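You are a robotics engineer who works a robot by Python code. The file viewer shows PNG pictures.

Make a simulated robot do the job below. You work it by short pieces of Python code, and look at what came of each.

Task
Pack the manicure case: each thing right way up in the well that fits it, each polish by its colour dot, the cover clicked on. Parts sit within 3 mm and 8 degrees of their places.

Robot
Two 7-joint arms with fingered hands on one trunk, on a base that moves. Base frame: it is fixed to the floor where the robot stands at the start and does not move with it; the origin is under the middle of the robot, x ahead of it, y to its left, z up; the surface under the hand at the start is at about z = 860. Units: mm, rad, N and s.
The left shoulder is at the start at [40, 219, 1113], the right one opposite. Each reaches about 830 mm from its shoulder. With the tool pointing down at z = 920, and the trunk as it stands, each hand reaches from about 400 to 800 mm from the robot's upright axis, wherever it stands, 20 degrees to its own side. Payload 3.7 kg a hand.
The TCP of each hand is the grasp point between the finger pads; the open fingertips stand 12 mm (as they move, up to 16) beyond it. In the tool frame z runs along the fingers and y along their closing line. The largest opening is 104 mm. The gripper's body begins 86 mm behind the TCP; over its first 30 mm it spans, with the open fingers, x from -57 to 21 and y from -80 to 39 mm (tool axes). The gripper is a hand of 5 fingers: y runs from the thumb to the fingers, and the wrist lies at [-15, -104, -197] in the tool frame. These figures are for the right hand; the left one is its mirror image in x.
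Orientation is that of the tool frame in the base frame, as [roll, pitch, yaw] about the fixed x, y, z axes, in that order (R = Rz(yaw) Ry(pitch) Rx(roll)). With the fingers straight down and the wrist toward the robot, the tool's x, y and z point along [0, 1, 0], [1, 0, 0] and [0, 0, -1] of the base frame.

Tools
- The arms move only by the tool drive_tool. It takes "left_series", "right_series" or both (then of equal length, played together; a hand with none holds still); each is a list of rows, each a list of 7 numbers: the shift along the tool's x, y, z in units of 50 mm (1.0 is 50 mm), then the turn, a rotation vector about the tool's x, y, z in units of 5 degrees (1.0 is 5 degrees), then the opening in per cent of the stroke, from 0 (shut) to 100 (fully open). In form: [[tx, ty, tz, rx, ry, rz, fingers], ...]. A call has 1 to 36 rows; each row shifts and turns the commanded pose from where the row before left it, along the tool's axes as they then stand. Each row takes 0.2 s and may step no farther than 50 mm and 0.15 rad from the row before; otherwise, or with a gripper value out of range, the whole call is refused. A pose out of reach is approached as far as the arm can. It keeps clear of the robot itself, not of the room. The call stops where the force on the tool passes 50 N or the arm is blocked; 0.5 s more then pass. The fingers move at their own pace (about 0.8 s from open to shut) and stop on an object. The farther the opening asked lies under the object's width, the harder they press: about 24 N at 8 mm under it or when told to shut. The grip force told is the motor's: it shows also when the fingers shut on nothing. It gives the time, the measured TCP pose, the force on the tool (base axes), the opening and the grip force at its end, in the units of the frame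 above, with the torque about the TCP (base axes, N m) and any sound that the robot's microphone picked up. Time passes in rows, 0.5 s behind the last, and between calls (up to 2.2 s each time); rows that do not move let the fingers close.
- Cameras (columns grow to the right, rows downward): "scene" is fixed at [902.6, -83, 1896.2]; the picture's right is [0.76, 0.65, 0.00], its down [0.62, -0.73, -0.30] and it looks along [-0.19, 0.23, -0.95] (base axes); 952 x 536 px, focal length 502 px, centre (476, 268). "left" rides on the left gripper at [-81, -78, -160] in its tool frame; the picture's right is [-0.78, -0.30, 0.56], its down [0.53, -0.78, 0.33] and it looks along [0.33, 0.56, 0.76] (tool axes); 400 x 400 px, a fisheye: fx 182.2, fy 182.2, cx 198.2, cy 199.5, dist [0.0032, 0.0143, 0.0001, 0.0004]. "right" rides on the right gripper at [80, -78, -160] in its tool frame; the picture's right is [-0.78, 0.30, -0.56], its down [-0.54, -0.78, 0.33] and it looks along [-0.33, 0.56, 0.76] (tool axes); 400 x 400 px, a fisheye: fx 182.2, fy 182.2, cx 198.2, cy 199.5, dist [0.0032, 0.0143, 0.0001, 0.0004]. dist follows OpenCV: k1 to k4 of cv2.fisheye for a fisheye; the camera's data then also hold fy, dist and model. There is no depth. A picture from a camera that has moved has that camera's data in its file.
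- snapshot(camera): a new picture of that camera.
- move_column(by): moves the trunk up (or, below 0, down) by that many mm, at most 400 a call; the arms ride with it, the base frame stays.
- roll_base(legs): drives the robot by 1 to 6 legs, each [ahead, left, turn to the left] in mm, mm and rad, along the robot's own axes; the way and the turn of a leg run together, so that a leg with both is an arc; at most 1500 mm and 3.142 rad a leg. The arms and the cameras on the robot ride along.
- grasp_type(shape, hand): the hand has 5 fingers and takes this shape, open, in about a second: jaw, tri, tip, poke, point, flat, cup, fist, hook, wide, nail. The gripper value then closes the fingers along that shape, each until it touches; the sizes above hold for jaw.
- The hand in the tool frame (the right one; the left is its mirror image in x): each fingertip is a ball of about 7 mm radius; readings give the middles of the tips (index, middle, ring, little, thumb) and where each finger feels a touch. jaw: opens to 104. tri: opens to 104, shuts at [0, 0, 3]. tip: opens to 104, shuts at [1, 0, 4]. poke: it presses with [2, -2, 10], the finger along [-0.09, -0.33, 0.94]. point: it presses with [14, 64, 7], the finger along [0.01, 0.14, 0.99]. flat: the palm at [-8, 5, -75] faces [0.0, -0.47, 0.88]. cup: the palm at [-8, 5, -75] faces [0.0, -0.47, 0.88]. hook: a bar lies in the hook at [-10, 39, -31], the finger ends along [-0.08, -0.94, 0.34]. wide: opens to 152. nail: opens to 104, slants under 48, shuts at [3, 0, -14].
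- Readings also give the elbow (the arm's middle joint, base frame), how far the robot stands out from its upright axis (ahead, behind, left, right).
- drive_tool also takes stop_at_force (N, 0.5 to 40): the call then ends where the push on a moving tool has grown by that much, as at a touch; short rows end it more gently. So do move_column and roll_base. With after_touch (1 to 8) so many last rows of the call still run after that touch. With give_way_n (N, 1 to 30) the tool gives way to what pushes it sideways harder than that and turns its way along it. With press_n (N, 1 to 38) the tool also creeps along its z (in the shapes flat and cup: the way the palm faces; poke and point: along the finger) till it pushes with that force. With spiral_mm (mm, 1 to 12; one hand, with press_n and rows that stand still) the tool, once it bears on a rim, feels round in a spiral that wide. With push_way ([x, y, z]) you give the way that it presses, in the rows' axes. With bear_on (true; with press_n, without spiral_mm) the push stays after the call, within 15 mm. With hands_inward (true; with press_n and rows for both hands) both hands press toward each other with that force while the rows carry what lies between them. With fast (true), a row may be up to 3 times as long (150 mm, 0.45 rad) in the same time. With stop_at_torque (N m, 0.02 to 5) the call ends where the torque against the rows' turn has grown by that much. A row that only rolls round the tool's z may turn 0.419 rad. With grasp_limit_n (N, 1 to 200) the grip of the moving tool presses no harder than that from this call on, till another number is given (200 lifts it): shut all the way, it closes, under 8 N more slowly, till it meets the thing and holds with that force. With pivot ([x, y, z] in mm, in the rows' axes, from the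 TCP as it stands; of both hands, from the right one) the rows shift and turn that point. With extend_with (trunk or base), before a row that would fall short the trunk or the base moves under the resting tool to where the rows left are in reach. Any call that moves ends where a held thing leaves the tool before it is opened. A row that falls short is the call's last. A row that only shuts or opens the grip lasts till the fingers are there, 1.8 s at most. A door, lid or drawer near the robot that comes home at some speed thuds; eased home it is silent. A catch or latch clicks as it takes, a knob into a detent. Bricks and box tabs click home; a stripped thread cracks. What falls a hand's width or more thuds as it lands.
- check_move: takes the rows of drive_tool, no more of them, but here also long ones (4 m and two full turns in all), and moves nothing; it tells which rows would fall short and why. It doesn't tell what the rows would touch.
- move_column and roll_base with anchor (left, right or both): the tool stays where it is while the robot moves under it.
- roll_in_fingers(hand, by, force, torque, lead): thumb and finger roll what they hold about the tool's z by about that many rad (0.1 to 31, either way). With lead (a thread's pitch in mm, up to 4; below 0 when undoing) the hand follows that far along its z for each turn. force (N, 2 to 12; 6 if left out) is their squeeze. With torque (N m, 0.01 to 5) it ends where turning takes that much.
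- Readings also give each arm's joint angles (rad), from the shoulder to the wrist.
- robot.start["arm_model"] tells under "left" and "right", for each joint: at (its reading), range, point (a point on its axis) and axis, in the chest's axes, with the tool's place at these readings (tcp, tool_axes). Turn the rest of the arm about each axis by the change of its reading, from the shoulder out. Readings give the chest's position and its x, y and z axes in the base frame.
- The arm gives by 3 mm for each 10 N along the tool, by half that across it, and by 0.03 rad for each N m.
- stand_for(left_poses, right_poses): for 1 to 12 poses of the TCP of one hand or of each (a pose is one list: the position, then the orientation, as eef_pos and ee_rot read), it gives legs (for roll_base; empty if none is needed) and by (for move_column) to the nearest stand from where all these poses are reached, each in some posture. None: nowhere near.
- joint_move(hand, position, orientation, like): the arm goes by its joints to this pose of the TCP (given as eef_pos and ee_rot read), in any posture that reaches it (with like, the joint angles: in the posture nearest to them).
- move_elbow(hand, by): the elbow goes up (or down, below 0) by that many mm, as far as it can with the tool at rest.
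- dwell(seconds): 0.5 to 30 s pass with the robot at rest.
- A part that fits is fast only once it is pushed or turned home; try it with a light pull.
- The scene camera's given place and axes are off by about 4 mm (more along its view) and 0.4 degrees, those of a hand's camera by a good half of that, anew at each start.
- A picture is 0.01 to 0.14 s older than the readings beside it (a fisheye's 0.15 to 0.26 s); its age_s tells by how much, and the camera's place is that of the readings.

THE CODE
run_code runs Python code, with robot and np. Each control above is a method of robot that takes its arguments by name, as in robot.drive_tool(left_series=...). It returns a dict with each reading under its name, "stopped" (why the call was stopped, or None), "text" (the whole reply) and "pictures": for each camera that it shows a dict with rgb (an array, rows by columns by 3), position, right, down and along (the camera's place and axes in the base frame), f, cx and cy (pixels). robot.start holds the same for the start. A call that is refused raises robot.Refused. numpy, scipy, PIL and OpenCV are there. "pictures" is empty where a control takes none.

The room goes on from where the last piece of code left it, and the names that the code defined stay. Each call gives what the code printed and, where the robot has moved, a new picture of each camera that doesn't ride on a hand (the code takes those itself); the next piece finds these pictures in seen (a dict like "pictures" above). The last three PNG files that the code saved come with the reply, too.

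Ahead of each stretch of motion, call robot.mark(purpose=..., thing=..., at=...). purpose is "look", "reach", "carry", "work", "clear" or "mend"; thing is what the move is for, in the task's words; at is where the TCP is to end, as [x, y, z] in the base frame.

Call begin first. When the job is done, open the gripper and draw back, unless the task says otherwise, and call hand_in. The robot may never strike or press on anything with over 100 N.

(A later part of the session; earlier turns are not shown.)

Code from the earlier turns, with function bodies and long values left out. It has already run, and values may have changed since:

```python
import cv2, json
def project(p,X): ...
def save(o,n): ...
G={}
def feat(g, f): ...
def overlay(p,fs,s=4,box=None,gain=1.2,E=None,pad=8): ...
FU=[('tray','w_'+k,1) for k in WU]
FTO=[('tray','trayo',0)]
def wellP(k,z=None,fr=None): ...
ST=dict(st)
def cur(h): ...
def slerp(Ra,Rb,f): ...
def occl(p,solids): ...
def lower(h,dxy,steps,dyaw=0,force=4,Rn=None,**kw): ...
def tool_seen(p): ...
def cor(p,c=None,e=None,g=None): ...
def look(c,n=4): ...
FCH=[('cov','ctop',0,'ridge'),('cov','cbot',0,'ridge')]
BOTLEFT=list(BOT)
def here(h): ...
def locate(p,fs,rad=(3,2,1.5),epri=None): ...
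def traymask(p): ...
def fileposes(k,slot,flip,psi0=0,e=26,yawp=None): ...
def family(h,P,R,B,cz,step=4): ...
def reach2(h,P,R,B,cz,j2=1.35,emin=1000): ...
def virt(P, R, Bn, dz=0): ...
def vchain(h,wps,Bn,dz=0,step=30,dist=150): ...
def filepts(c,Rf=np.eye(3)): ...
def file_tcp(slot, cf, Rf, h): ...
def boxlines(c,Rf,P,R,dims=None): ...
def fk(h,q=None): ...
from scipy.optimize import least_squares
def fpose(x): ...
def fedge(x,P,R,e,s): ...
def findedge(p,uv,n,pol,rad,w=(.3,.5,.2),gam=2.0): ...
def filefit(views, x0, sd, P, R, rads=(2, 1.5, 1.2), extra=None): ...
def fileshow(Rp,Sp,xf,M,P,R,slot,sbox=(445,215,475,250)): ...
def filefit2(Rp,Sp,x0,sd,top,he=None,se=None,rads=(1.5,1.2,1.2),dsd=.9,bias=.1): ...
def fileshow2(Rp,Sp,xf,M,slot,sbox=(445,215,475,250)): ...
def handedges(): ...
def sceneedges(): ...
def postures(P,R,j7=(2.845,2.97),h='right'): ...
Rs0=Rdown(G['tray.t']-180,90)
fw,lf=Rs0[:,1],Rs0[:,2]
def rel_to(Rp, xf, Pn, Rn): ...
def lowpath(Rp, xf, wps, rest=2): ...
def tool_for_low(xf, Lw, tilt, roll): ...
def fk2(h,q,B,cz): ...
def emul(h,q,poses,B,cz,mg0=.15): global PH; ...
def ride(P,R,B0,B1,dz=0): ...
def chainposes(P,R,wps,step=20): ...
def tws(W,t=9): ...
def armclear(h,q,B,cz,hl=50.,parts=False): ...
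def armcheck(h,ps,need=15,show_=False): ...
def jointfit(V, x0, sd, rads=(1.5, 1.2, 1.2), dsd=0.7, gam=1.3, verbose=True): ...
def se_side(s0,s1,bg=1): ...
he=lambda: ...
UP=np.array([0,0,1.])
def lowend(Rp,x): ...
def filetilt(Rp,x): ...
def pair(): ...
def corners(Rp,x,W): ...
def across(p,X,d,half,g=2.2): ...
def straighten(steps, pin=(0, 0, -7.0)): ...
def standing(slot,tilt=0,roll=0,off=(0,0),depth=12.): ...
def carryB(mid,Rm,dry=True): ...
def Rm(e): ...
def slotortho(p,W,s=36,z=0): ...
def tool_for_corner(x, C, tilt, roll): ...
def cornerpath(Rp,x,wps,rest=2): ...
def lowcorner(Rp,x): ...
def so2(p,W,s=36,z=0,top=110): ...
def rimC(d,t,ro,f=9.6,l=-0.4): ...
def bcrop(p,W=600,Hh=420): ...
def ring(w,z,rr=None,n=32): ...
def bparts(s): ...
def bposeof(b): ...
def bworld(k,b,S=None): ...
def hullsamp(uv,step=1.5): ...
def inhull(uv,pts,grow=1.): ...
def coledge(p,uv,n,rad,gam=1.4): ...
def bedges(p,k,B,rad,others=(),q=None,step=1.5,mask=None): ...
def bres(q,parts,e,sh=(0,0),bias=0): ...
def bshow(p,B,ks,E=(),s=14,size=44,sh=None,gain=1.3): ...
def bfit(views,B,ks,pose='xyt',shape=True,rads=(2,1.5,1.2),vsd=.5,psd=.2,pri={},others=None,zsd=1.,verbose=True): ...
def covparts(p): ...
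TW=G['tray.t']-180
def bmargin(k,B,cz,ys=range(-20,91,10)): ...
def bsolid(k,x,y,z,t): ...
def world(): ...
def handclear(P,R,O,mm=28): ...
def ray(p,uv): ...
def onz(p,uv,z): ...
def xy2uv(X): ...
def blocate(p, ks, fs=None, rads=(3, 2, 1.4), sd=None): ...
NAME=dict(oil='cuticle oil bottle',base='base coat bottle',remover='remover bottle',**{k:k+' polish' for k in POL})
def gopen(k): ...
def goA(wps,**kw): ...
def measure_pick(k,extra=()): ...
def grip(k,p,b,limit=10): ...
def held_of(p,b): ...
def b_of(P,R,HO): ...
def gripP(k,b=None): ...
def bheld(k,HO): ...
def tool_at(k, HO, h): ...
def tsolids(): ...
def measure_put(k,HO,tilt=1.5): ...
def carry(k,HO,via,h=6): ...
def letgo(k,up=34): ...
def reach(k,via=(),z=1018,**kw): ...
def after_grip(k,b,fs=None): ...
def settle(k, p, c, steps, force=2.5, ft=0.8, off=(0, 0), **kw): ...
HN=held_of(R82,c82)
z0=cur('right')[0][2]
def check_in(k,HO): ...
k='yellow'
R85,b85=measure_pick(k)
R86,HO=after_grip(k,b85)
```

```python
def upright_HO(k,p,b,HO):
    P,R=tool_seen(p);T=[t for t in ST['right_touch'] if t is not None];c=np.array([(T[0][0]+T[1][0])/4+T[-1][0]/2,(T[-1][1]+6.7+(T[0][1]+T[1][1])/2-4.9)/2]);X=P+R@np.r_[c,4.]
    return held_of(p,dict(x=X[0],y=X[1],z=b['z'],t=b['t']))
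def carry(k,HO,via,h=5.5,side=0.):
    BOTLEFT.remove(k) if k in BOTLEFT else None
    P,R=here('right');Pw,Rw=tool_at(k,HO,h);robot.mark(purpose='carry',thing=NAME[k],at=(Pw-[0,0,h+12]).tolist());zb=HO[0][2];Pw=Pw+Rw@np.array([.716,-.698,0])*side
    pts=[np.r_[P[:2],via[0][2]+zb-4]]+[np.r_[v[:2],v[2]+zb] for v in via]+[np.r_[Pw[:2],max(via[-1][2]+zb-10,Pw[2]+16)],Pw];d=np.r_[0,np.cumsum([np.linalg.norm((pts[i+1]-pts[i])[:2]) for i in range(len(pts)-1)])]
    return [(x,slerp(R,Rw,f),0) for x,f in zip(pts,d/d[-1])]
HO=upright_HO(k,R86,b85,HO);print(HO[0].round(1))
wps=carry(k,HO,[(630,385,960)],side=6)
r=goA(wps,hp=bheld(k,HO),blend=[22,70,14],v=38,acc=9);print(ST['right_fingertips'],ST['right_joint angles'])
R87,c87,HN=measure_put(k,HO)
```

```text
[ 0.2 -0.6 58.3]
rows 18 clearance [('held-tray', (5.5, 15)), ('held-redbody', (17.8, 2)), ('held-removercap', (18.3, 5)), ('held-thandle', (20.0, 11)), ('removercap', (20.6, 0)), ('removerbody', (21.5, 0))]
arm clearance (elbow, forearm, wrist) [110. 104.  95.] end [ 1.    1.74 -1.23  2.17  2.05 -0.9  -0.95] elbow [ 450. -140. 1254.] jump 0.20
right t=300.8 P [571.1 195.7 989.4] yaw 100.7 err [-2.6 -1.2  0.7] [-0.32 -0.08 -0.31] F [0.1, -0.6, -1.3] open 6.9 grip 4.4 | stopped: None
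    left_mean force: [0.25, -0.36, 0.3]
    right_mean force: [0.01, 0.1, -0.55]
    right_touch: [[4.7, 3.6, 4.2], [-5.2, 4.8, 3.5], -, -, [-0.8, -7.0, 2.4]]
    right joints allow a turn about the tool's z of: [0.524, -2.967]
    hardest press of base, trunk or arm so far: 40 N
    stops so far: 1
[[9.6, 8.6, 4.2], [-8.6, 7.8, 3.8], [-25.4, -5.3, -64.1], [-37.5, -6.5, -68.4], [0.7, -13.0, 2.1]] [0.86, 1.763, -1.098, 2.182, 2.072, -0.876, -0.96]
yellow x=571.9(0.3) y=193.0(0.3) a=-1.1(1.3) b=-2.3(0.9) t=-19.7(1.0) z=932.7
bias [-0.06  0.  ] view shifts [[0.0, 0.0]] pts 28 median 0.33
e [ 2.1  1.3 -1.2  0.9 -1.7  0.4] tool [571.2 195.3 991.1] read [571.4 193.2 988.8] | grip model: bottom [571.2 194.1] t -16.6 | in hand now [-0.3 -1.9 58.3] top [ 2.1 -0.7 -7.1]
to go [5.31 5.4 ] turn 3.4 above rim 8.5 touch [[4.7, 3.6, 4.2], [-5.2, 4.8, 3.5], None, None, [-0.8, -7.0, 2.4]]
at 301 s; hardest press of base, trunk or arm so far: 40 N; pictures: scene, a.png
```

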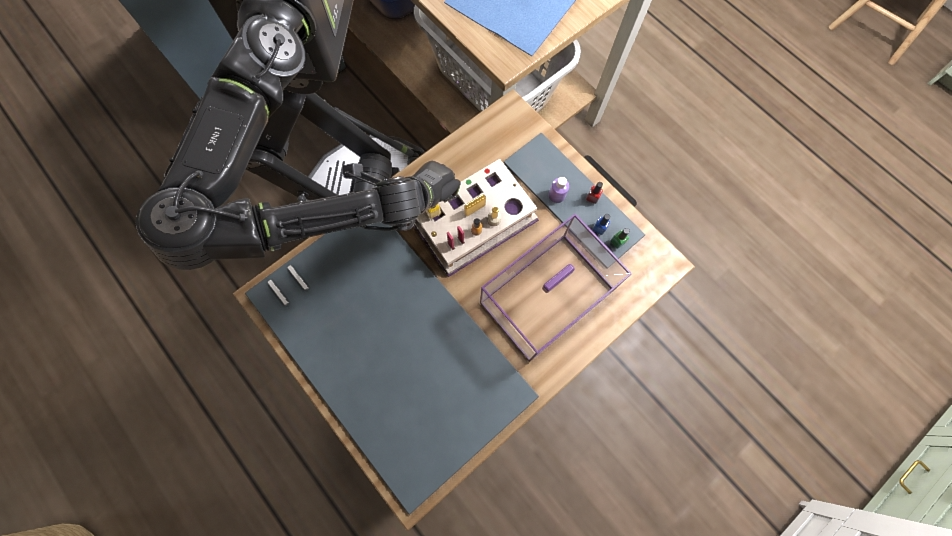

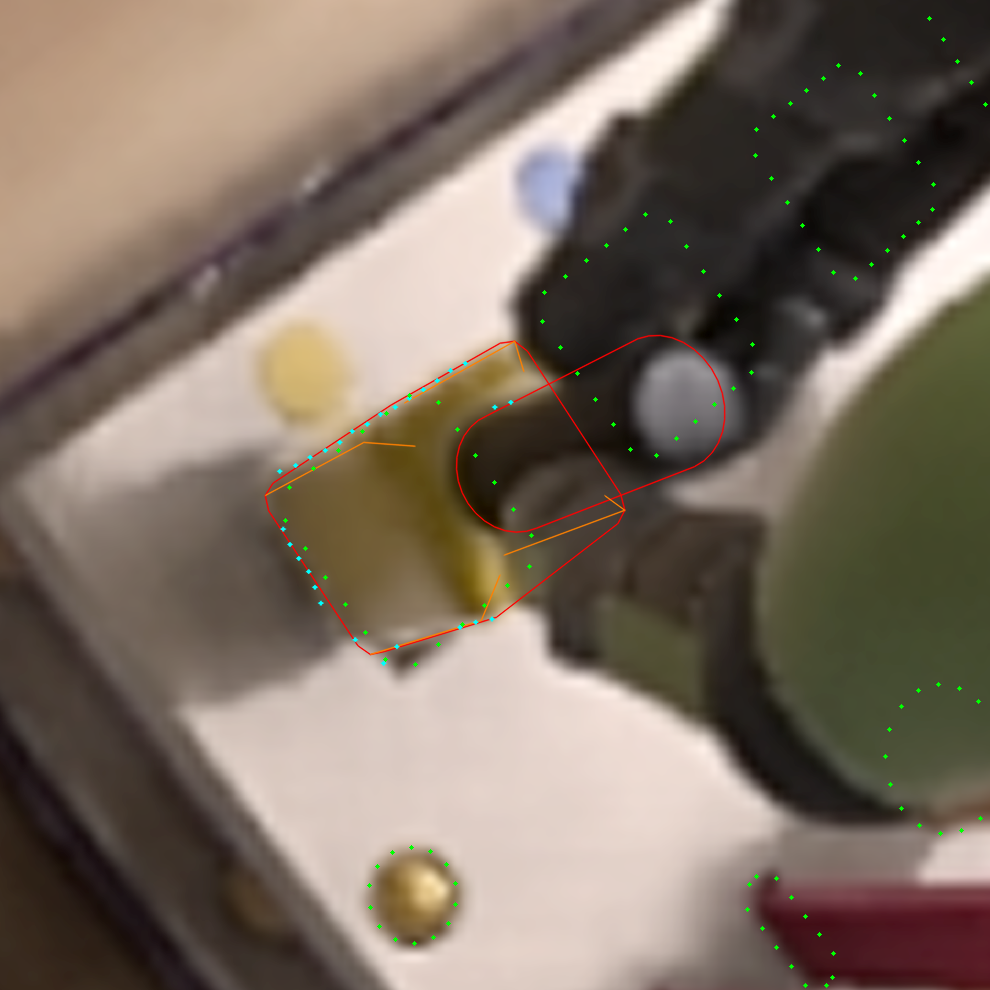

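```python
def capcentre():
    T=[t for t in ST['right_touch'] if t is not None];return np.array([(T[0][0]+T[1][0])/4+T[-1][0]/2,(T[-1][1]+6.7+(T[0][1]+T[1][1])/2-4.9)/2,4.])
def held_fit(k,p,b,S=None,smask=None,tsd=2.,gsd=.6,rads=(2,1.5,1.2),cap=None):
    # pose of the held bottle: outlines, the axis through the fingers' middle, nearly upright
    P,R=tool_seen(p);g=P+R@(capcentre() if cap is None else cap);ks='xyabt';x0=np.array([b.get(c,0.) for c in ks]+[0,0,0.]);x=x0.copy();B={k:dict(b)};V=[(p,cor(p),None)]+([(S,cor(S),smask)] if S else [])
    for rad in rads:
        E=[(i,e) for i,(pp,q,mk) in enumerate(V) for e in bedges(pp,k,B,rad,q=q,mask=mk)]
        def rs(x):
            c=dict(b,**dict(zip(ks,x)));W=bworld(k,c);X,Rb=bposeof(c)
            return np.r_[np.concatenate([bres(V[i][1],W,e,x[5:7]*i,x[7]*(1-i))/e['sig']/1.3 for i,e in E]),(Rb.T@(g-X))[:2]/gsd,(x[2:5]-x0[2:5])/[1.5,1.5,tsd],x[5:]/.3]
        o=least_squares(rs,x,loss='soft_l1');x=o.x;B[k].update(zip(ks,x))
    sd=np.sqrt(np.diag(np.linalg.inv(o.jac.T@o.jac)));c=B[k];W=wellP(k)
    print(' '.join('%s=%.1f(%.1f)'%(a,v,s) for a,v,s in zip(ks,x,sd)),'| to go',(W[:2]-x[:2]).round(2),'turn %.1f'%((TW-c['t']+45)%90-45),'above rim %.1f'%(c['z']-W[2]),'in hand',held_of(p,c)[0].round(1),x[5:].round(2))
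    ims=[bshow(p,B,[k],[(k,e) for i,e in E if i==0],s=14,size=60)[0]]
    if S: ims.append(bshow(S,B,[k],[(k,e) for i,e in E if i==1],s=21,size=40)[0])
    save(np.hstack(ims),'b.png');return c
S87=look('scene',8);P,R=tool_seen(R87)
c87b=held_fit(k,R87,b_of(P,R,HO))
save(bshow(S87,{k:c87b},[k],s=20,size=44)[0],'c.png')
occl(R87,tsolids()+bworld(k,c87b));save(overlay(R87,FU+FTO+FCH,4,box=(60,80,330,380),gain=1.4),'a.png')
```

```text
x=571.8(0.2) y=192.9(0.4) a=-2.5(0.8) b=-1.5(0.7) t=-20.3(1.1) | to go [5.38 5.5 ] turn 4.0 above rim 8.5 in hand [-0.2 -2.  58.3] [ 0.    0.   -0.05]
at 301 s; hardest press of base, trunk or arm so far: 40 N; pictures: b.png, c.png, a.png
```

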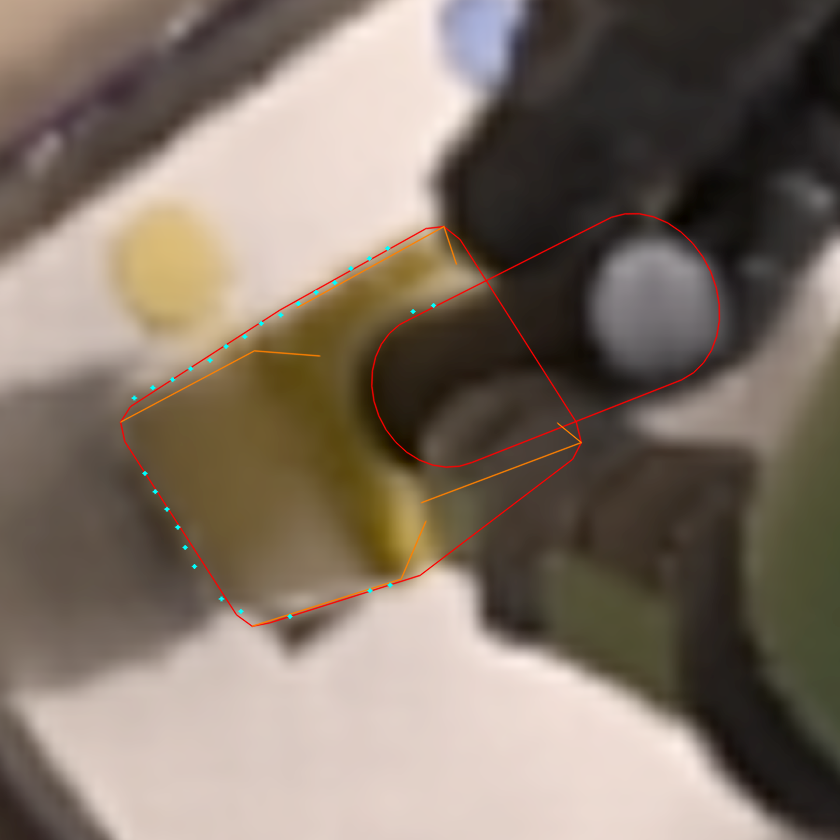

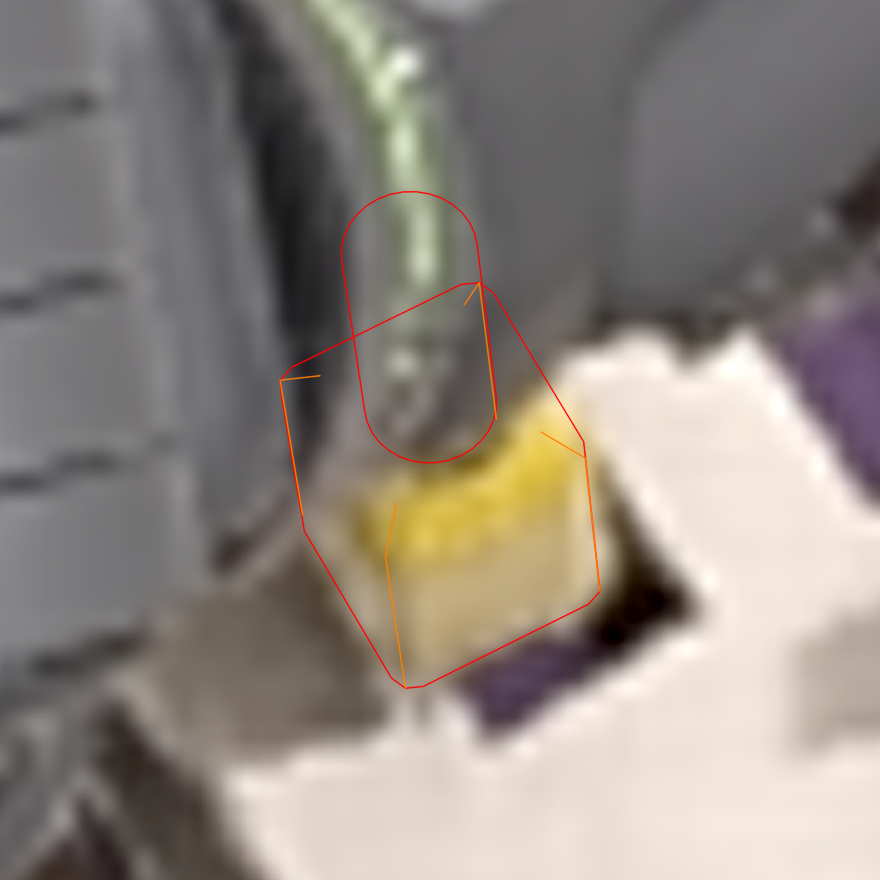

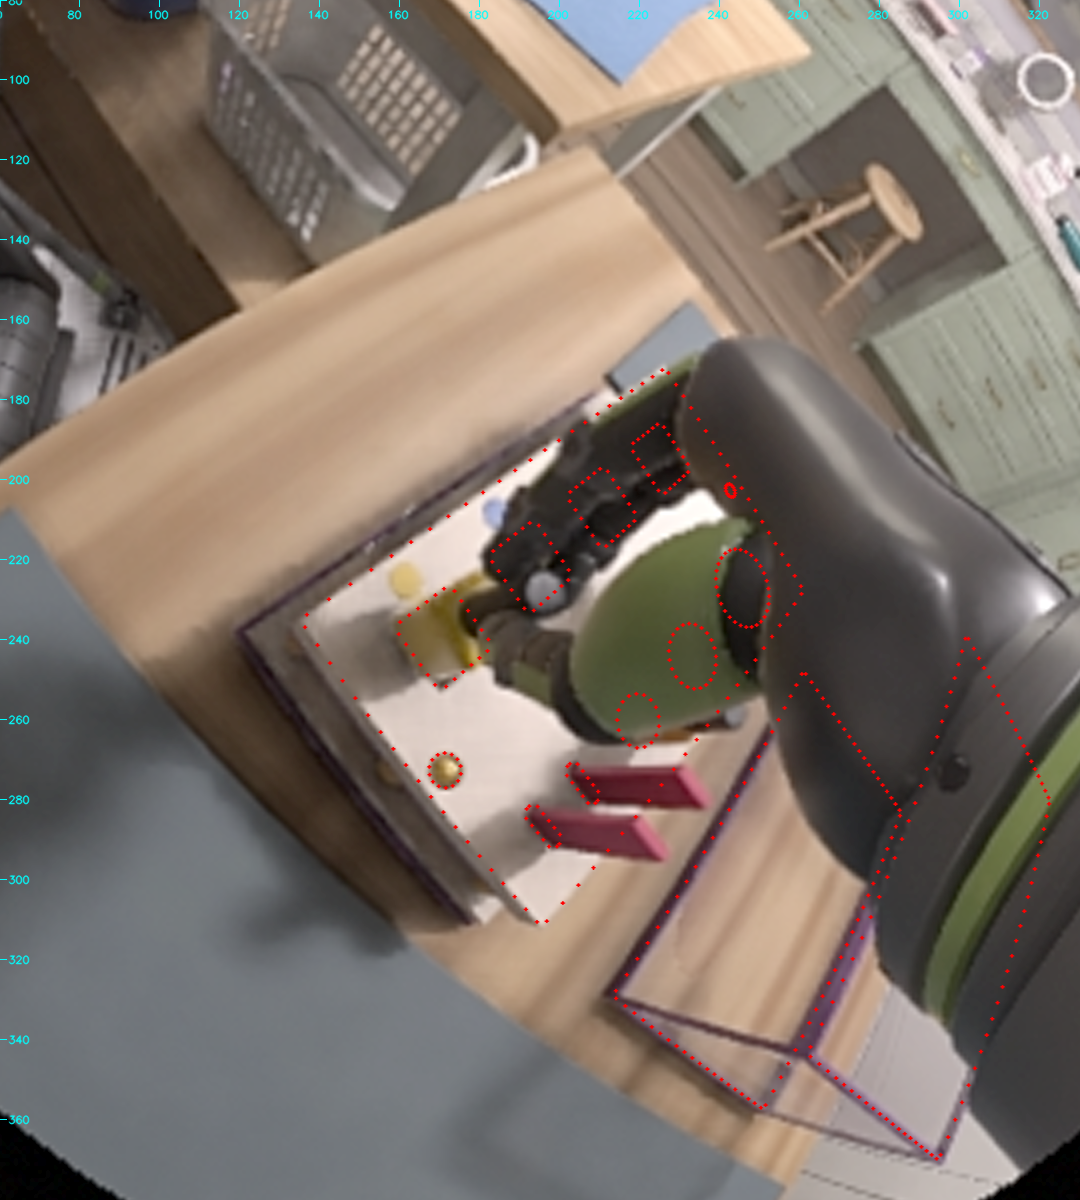

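```python
c=dict(c87b,t=-19.6,a=-1.8,b=-1.2);HN=held_of(R87,c)
r=settle(k,R87,c,[2.0,2.2,0.3])
R88,c88=check_in(k,HN)
S88=look('scene',8)
def sshow(S,k,c,name='c.png'):
    im=bshow(S,{k:c},[k],s=20,size=44)[0];q=cor(S);U=np.vstack([project(q,X) for X in bworld(k,c)]);o=(U.min(0)+U.max(0))/2-22
    for f in FU:
        for u in project(q,feat(G,f)[0]): cv2.circle(im,tuple(((u-o)*20-.5).round().astype(int)),2,(0,255,0),-1)
    save(im,name)
sshow(S88,k,c88)
```

```text
right t=301.9 P [577.8 199.4 985.9] yaw 104.0 err [ 0.4 -0.4  1. ] [ 0.07 -0.17  0.05] F [0.8, 0.2, -0.4] open 6.9 grip 4.6 | stopped: None
    right_touch: [[4.7, 4.5, 3.3], [-5.5, 5.3, 4.3], -, -, [0.3, -7.2, 3.2]]
    right joints allow a turn about the tool's z of: [0.698, -2.793]
    hardest press of base, trunk or arm so far: 40 N
    stops so far: 1
went down 3.5
by grip model: to go [-1.43 -1.16] above rim 4.5 tilt -0.1 -0.3 turn -0.0 read [578.1 196.9 985.3] seen [579.  200.3 987.2]
at 302 s; hardest press of base, trunk or arm so far: 40 N; pictures: scene, a.png, c.png
```

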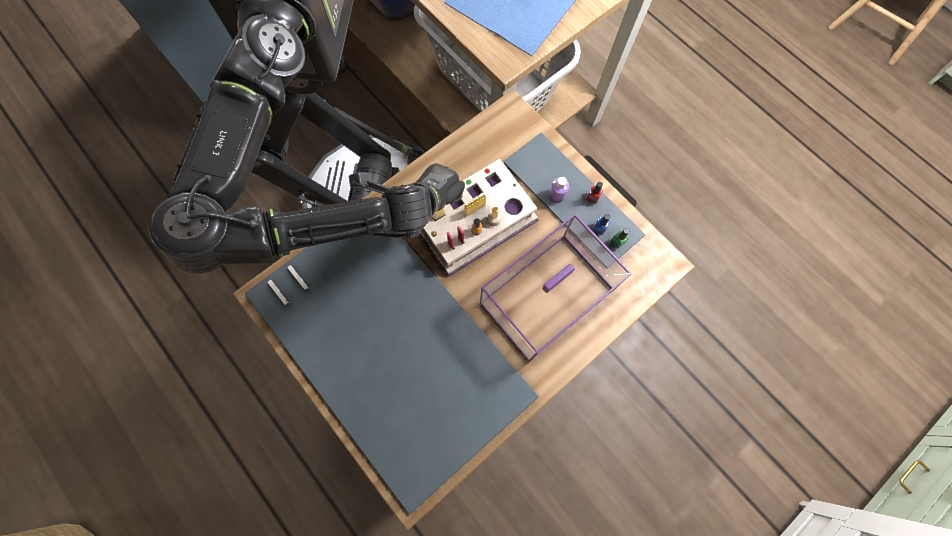

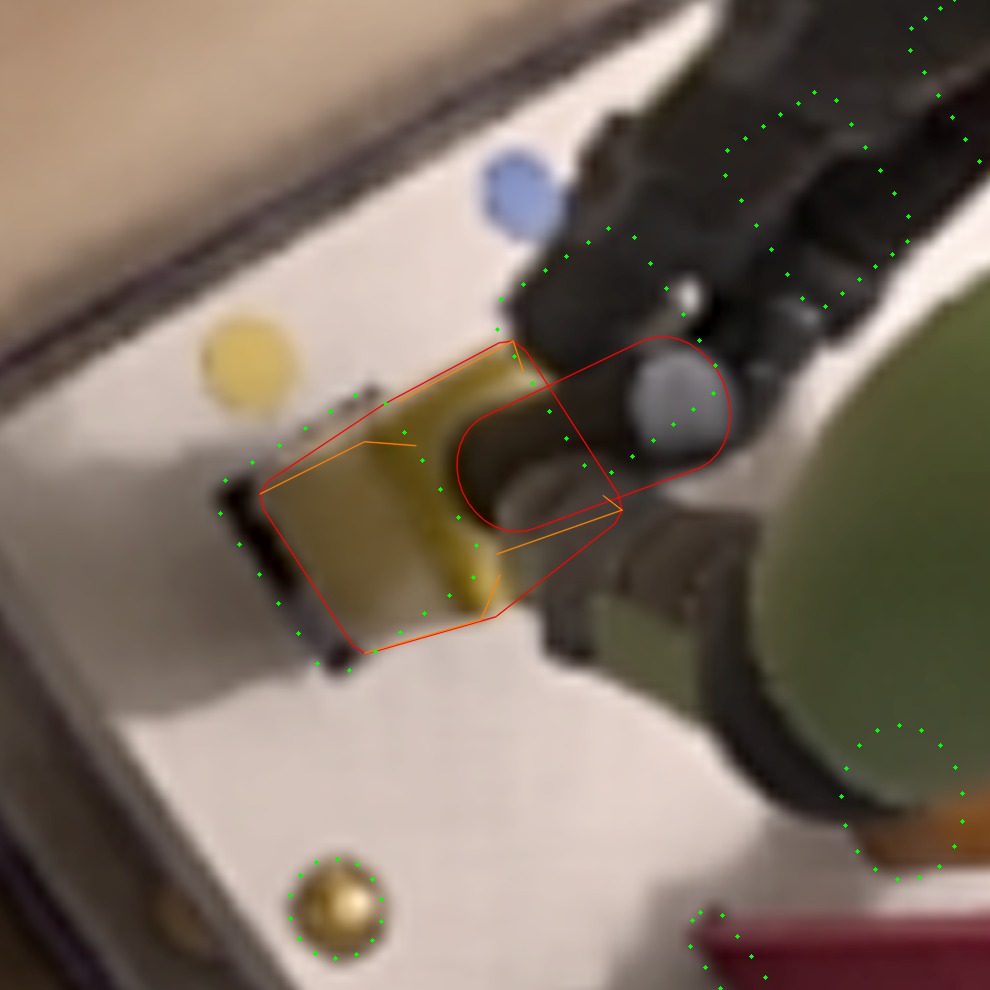

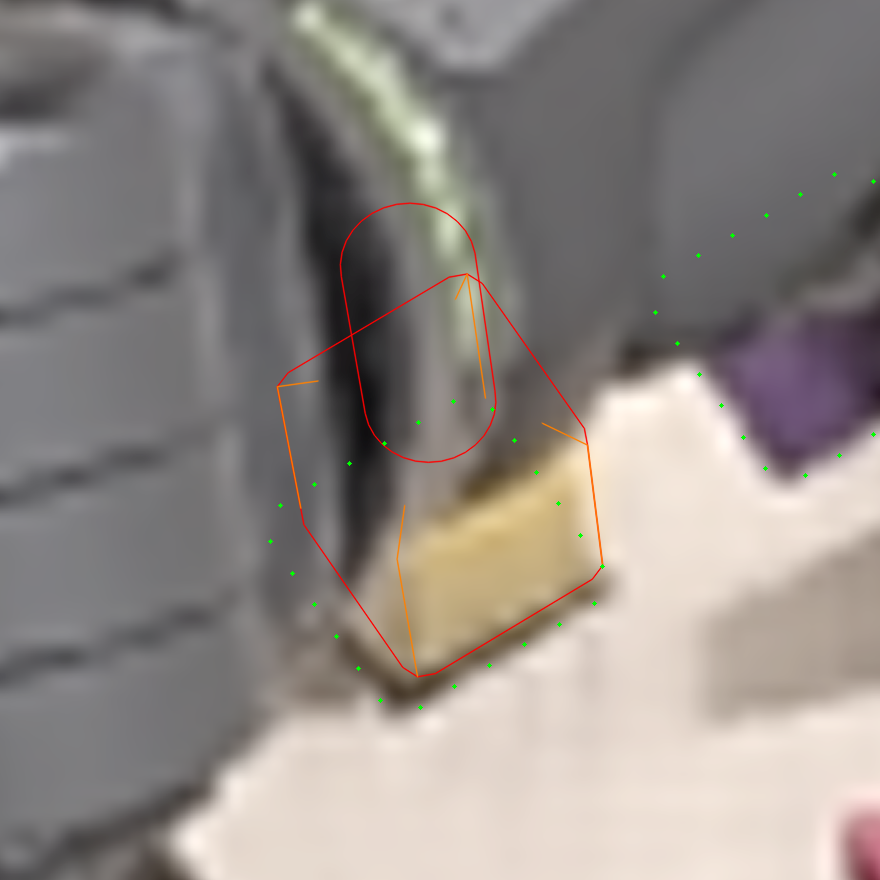

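```python
def insert(k,d,h,force=2.5):
    z0=cur('right')[0][2];a=h+12+1.8;st=[0.3,0.9]+[(a-1.2-3.4)/4]*4+[1.6,1.,.8]
    r=lower('right',d,st,force=force);print('went down %.1f of %.1f'%(z0-cur('right')[0][2],h+12));return r
r=insert(k,[-1.5,-1.4],4.3)
R89,c89=check_in(k,HN)
sshow(look('scene',6),k,c89)
```

```text
right t=303.3 P [577.5 201.1 984.6] yaw 104.0 err [ 1.2  3.1 16.8] [0. 0. 0.] F [0.2, 0.6, 0.3] open 6.5 grip 6.0 | stopped: stopped in row 4 (right hand): the force on the tool changed by as much as was asked; the commanded pose now lies on the row's line, as far along as the tool got
    right_touch: [[4.7, 4.4, 3.8], [-5.4, 5.2, 4.1], -, -, [0.3, -6.5, 2.9]]
    right joints allow a turn about the tool's z of: [0.524, -2.793]
    hardest press of base, trunk or arm so far: 40 N
    stops so far: 1
    stopped in row 4 (right hand): the force on the tool changed by as much as was asked; the commanded pose now lies on the row's line, as far along as the tool got
went down 1.3 of 16.3
by grip model: to go [0.31 0.06] above rim 2.9 tilt -0.1 -0.3 turn -0.0 read [577.8 198.6 984. ] seen [577.2 199.1 985.6]
at 303 s; hardest press of base, trunk or arm so far: 40 N; pictures: scene, a.png, c.png
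```

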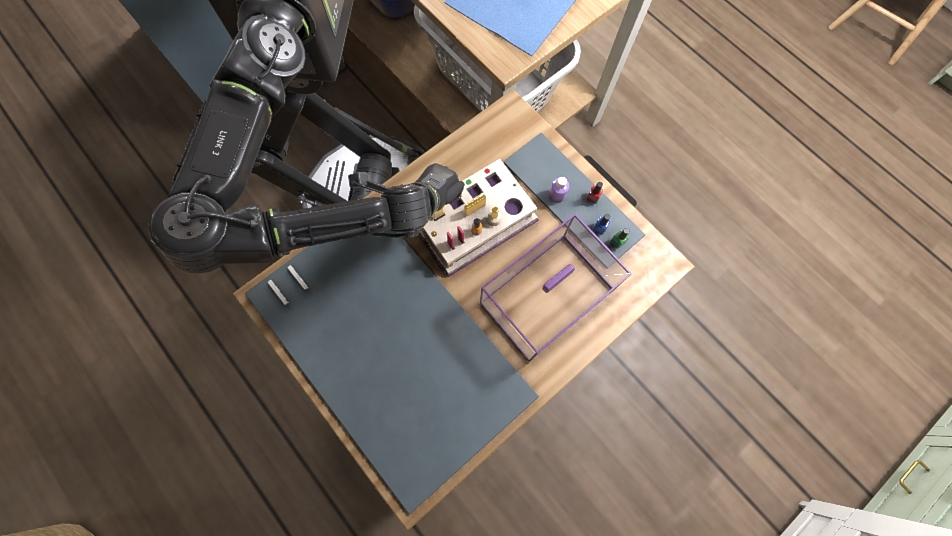

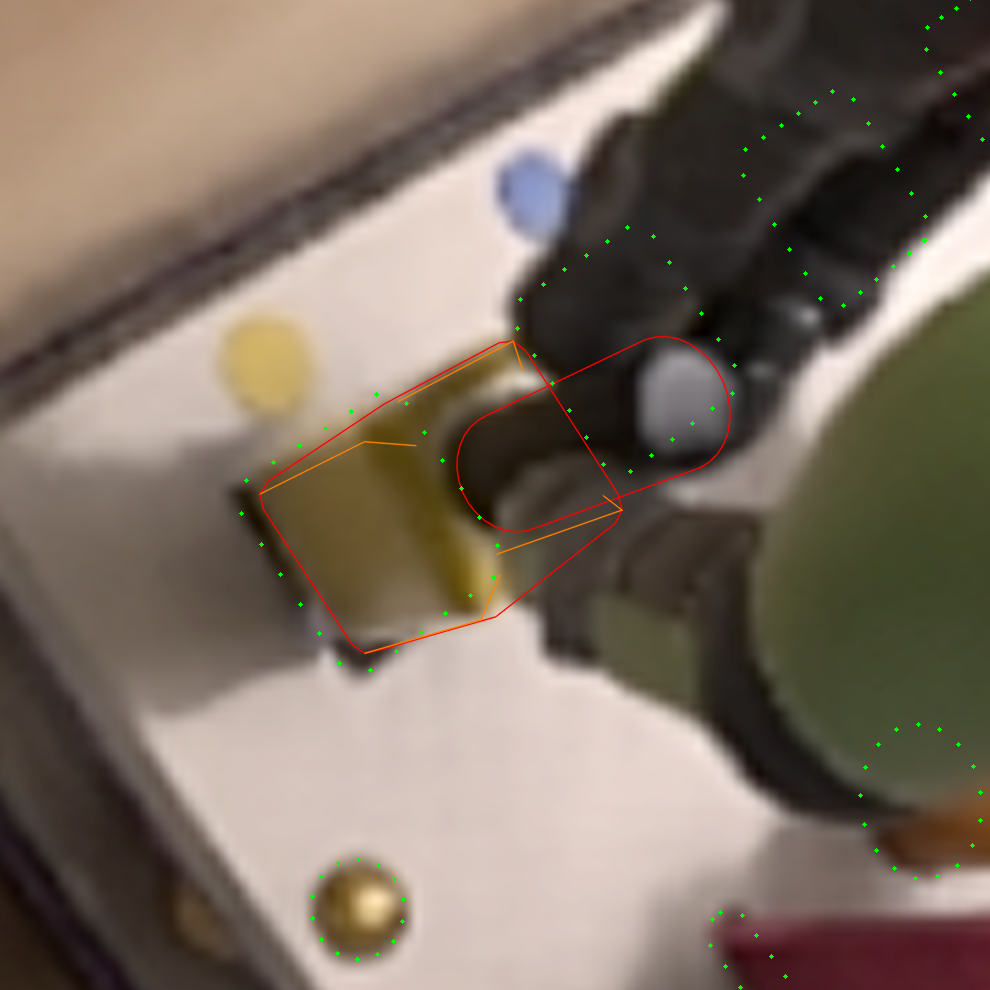

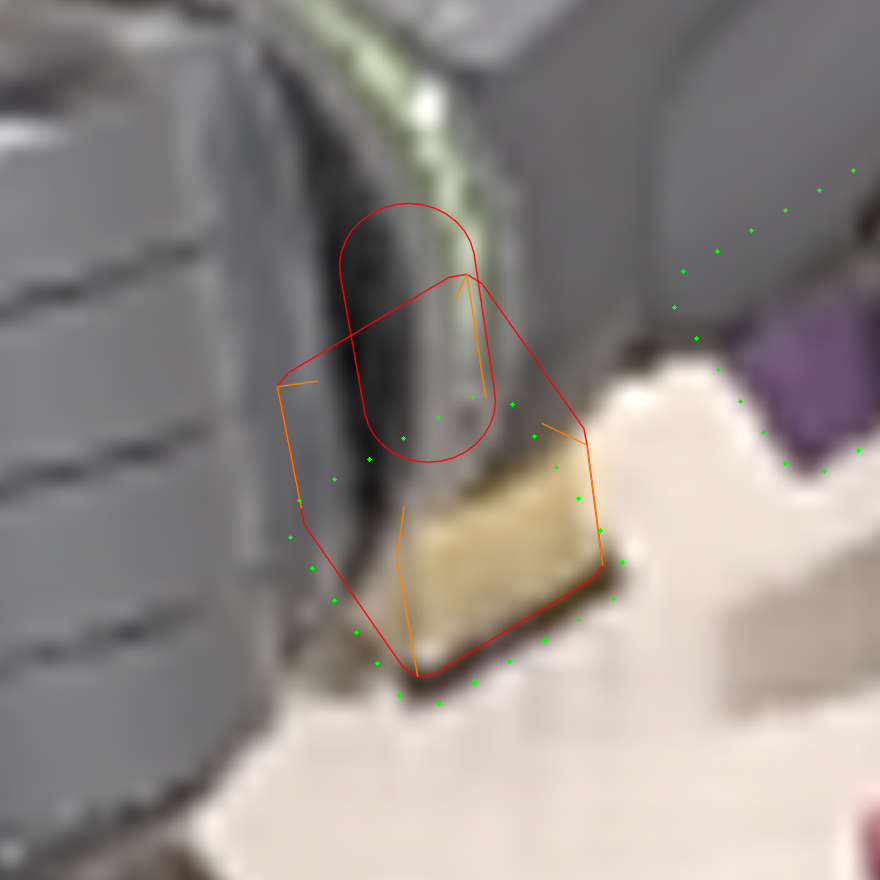

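```python
R89=look('right',8);S89=look('scene',12);P,R=tool_seen(R89);occl(R89,tsolids()+bworld(k,c89));R89['e']=locate(R89,FU+FTO+FCH)['e'];P,R=tool_seen(R89);print(P.round(1))
def wortho(p,W,z,s=22,r=22):
    f=np.linspace(r,-r,2*r*s);F,L=np.meshgrid(f,f,indexing='ij');X=W+F[...,None]*fw+L[...,None]*lf+UP*z;uv=project(cor(p),X).astype(np.float32)
    o=cv2.remap(p['rgb'],uv[...,0],uv[...,1],cv2.INTER_CUBIC);o=np.ascontiguousarray((255*(o/255.)**.75).astype(np.uint8))
    for h_,col in((13.75,(0,255,0)),(12.15,(255,0,0))): cv2.rectangle(o,(int((r-h_)*s),)*2,(int((r+h_)*s),)*2,col,1)
    return o
W=wellP(k)
save(np.vstack([np.hstack([wortho(p,W,0,s=14) for p in(R88,R89)]),np.hstack([wortho(p,W,0,s=14) for p in(S88,S89)])]),'a.png')
for p in(R89,S89): d=cor(p)['position']-W;print('shift per mm of height (fwd,left)',(-(d@Rs0)[1:]/d[2]).round(2))
```

```text
[577.2 199.2 985.6]
shift per mm of height (fwd,left) [0.11 0.5 ]
shift per mm of height (fwd,left) [-0.4   0.18]
at 303 s; hardest press of base, trunk or arm so far: 40 N; pictures: a.png
```

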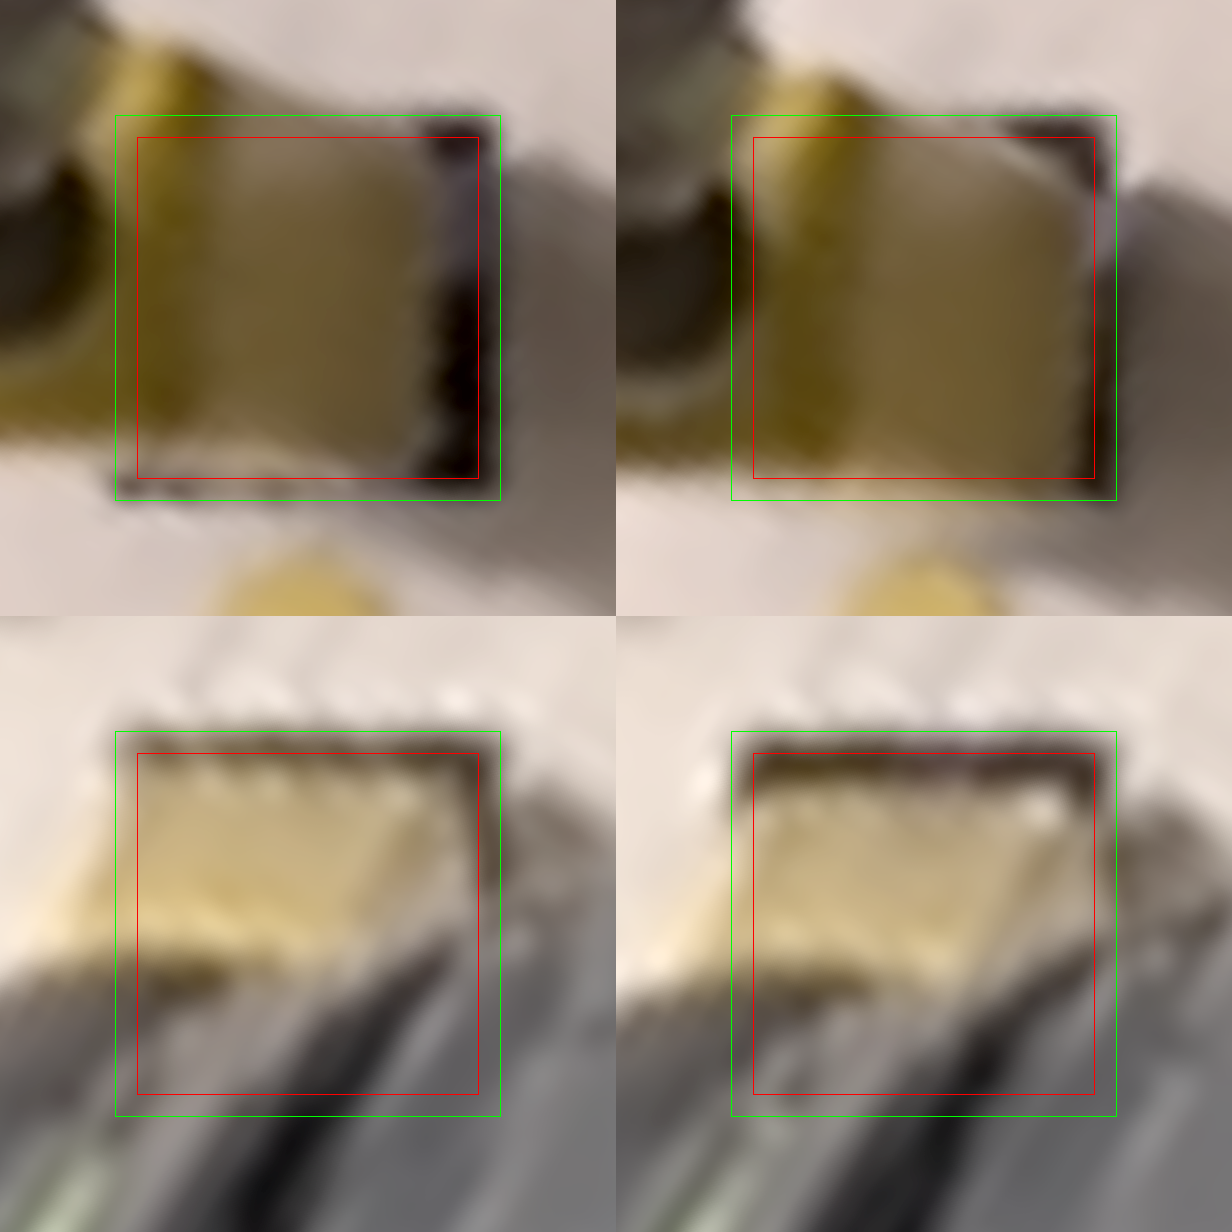

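```python
d=(2.2*fw-0.3*lf)[:2]
r=lower('right',d,[-0.7,0,0],force=3)
def rim_look(k,HO):
    p=look('right',6);S=look('scene',8);P,R=tool_seen(p);occl(p,tsolids()+bworld(k,b_of(P,R,HO)));p['e']=locate(p,FU+FTO+FCH)['e'];P,R=tool_seen(p);c=b_of(P,R,HO);W=wellP(k)
    print('by grip model: base at (up,fwd,left)',((bposeof(c)[0]-W)@Rs0).round(1),'tilt %.1f %.1f'%(c['a'],c['b']),'turn %.1f'%((TW-c['t']+45)%90-45),'read',here('right')[0].round(1),'seen',P.round(1))
    for q in(p,S): d=cor(q)['position']-W;print('  shift per mm of height (fwd,left)',(-(d@Rs0)[1:]/d[2]).round(2))
    save(np.hstack([wortho(q,W,0,s=18) for q in(p,S)]),'a.png');return p,S,c
R90,S90,c90=rim_look(k,HN)
```

```text
right t=304.2 P [578.9 199.4 983.6] yaw 104.0 err [-0.6 -0.8 -1.7] [0. 0. 0.] F [-0.7, -0.4, -0.4] open 6.4 grip 6.7 | stopped: None
    left_mean force: [0.02, 0.38, -0.24]
    right_mean force: [-0.1, 0.26, -0.23]
    right_touch: [[4.2, 3.4, 3.6], [-4.2, 4.8, 3.8], -, -, [-0.1, -7.0, 3.3]]
    right joints allow a turn about the tool's z of: [0.524, -2.793]
    hardest press of base, trunk or arm so far: 40 N
    stops so far: 1
by grip model: base at (up,fwd,left) [2.8 1.1 0. ] tilt -0.2 -0.2 turn -0.0 read [579.2 196.9 983. ] seen [578.6 198.9 985.4]
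  shift per mm of height (fwd,left) [0.1 0.5]
  shift per mm of height (fwd,left) [-0.4   0.18]
at 304 s; hardest press of base, trunk or arm so far: 40 N; pictures: scene, a.png
```

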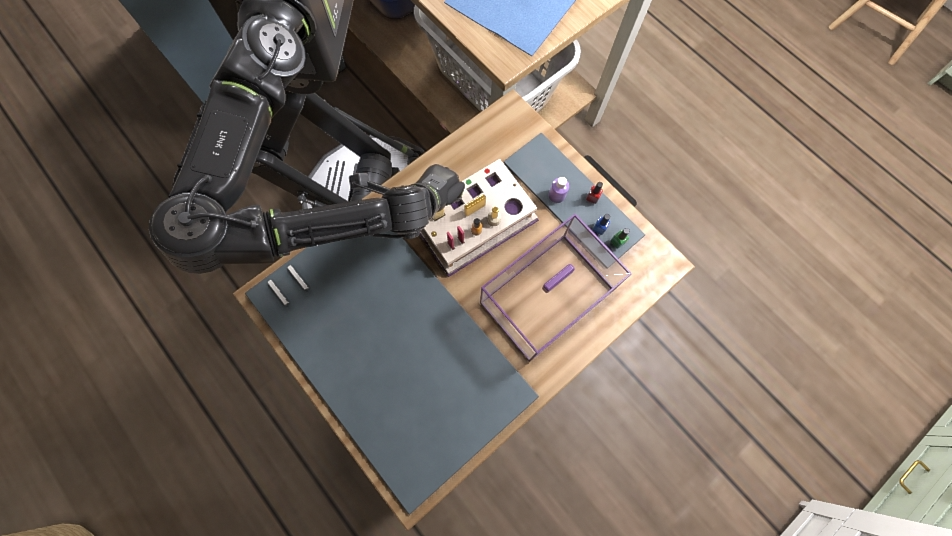

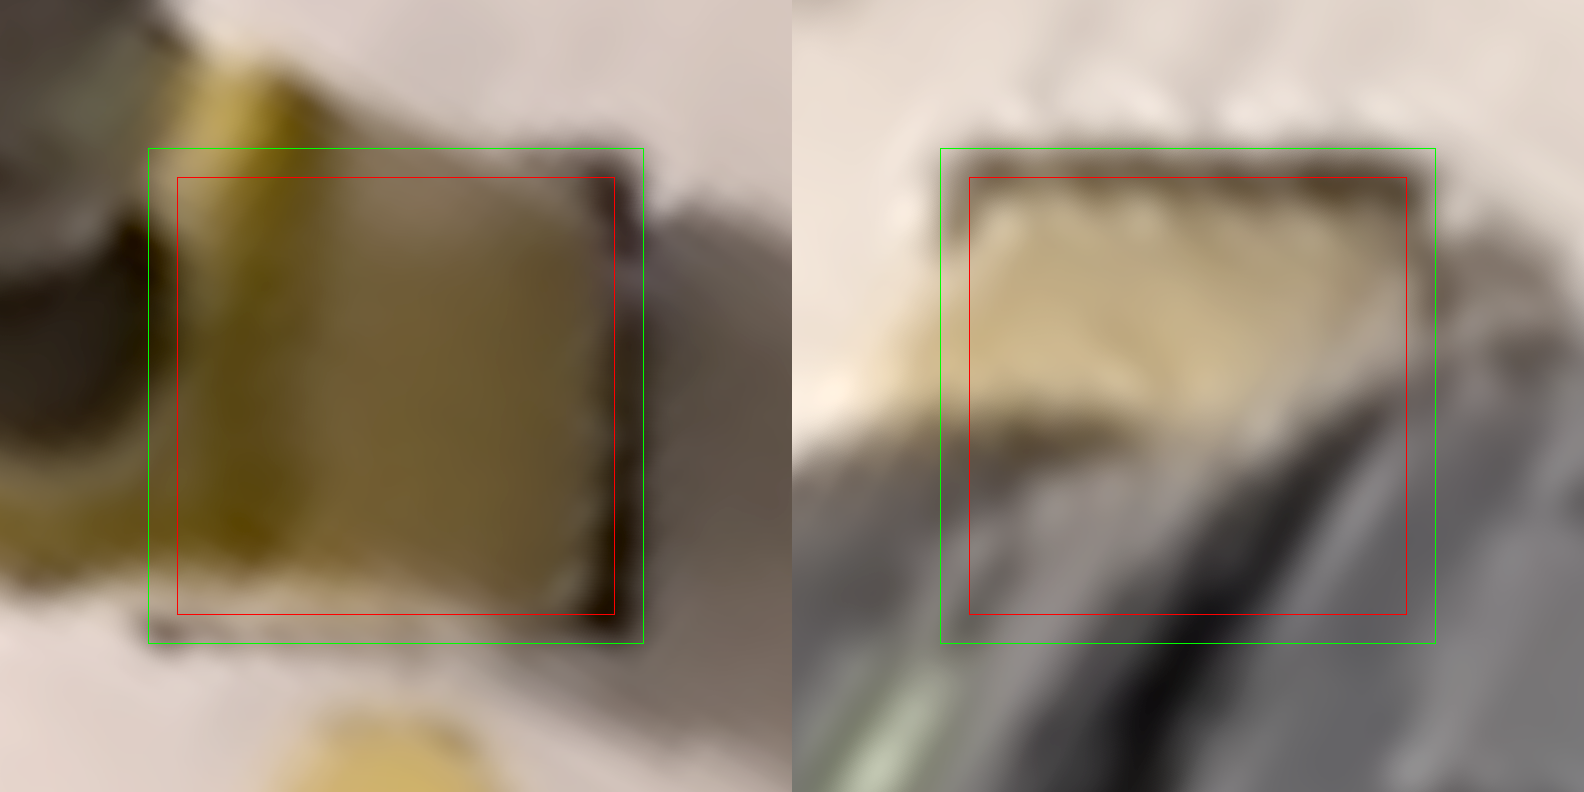

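```python
r=insert(k,(0.6*fw-0.2*lf)[:2],1.5)
R91,c91=check_in(k,HN)
sshow(look('scene',6),k,c91)
```

```text
right t=306.6 P [579.7 196.8 971.2] yaw 104.0 err [ 0.3 -2.2  2.9] [0. 0. 0.] F [-0.2, 1.1, -0.1] open 6.6 grip 6.5 | stopped: stopped in row 10 (right hand): the force on the tool changed by as much as was asked; the commanded pose now lies on the row's line, as far along as the tool got
    right_touch: [[5.0, 3.8, 3.6], [-5.1, 4.9, 6.5], -, -, [0.8, -6.5, 3.3]]
    right joints allow a turn about the tool's z of: [0.524, -2.793]
    hardest press of base, trunk or arm so far: 40 N
    stops so far: 1
    stopped in row 10 (right hand): the force on the tool changed by as much as was asked; the commanded pose now lies on the row's line, as far along as the tool got
went down 12.4 of 13.5
by grip model: to go [-2.23  2.45] above rim -10.5 tilt -0.1 -0.3 turn -0.1 read [580.  194.3 970.6] seen [579.7 196.7 972.2]
at 307 s; hardest press of base, trunk or arm so far: 40 N; pictures: scene, a.png, c.png
```

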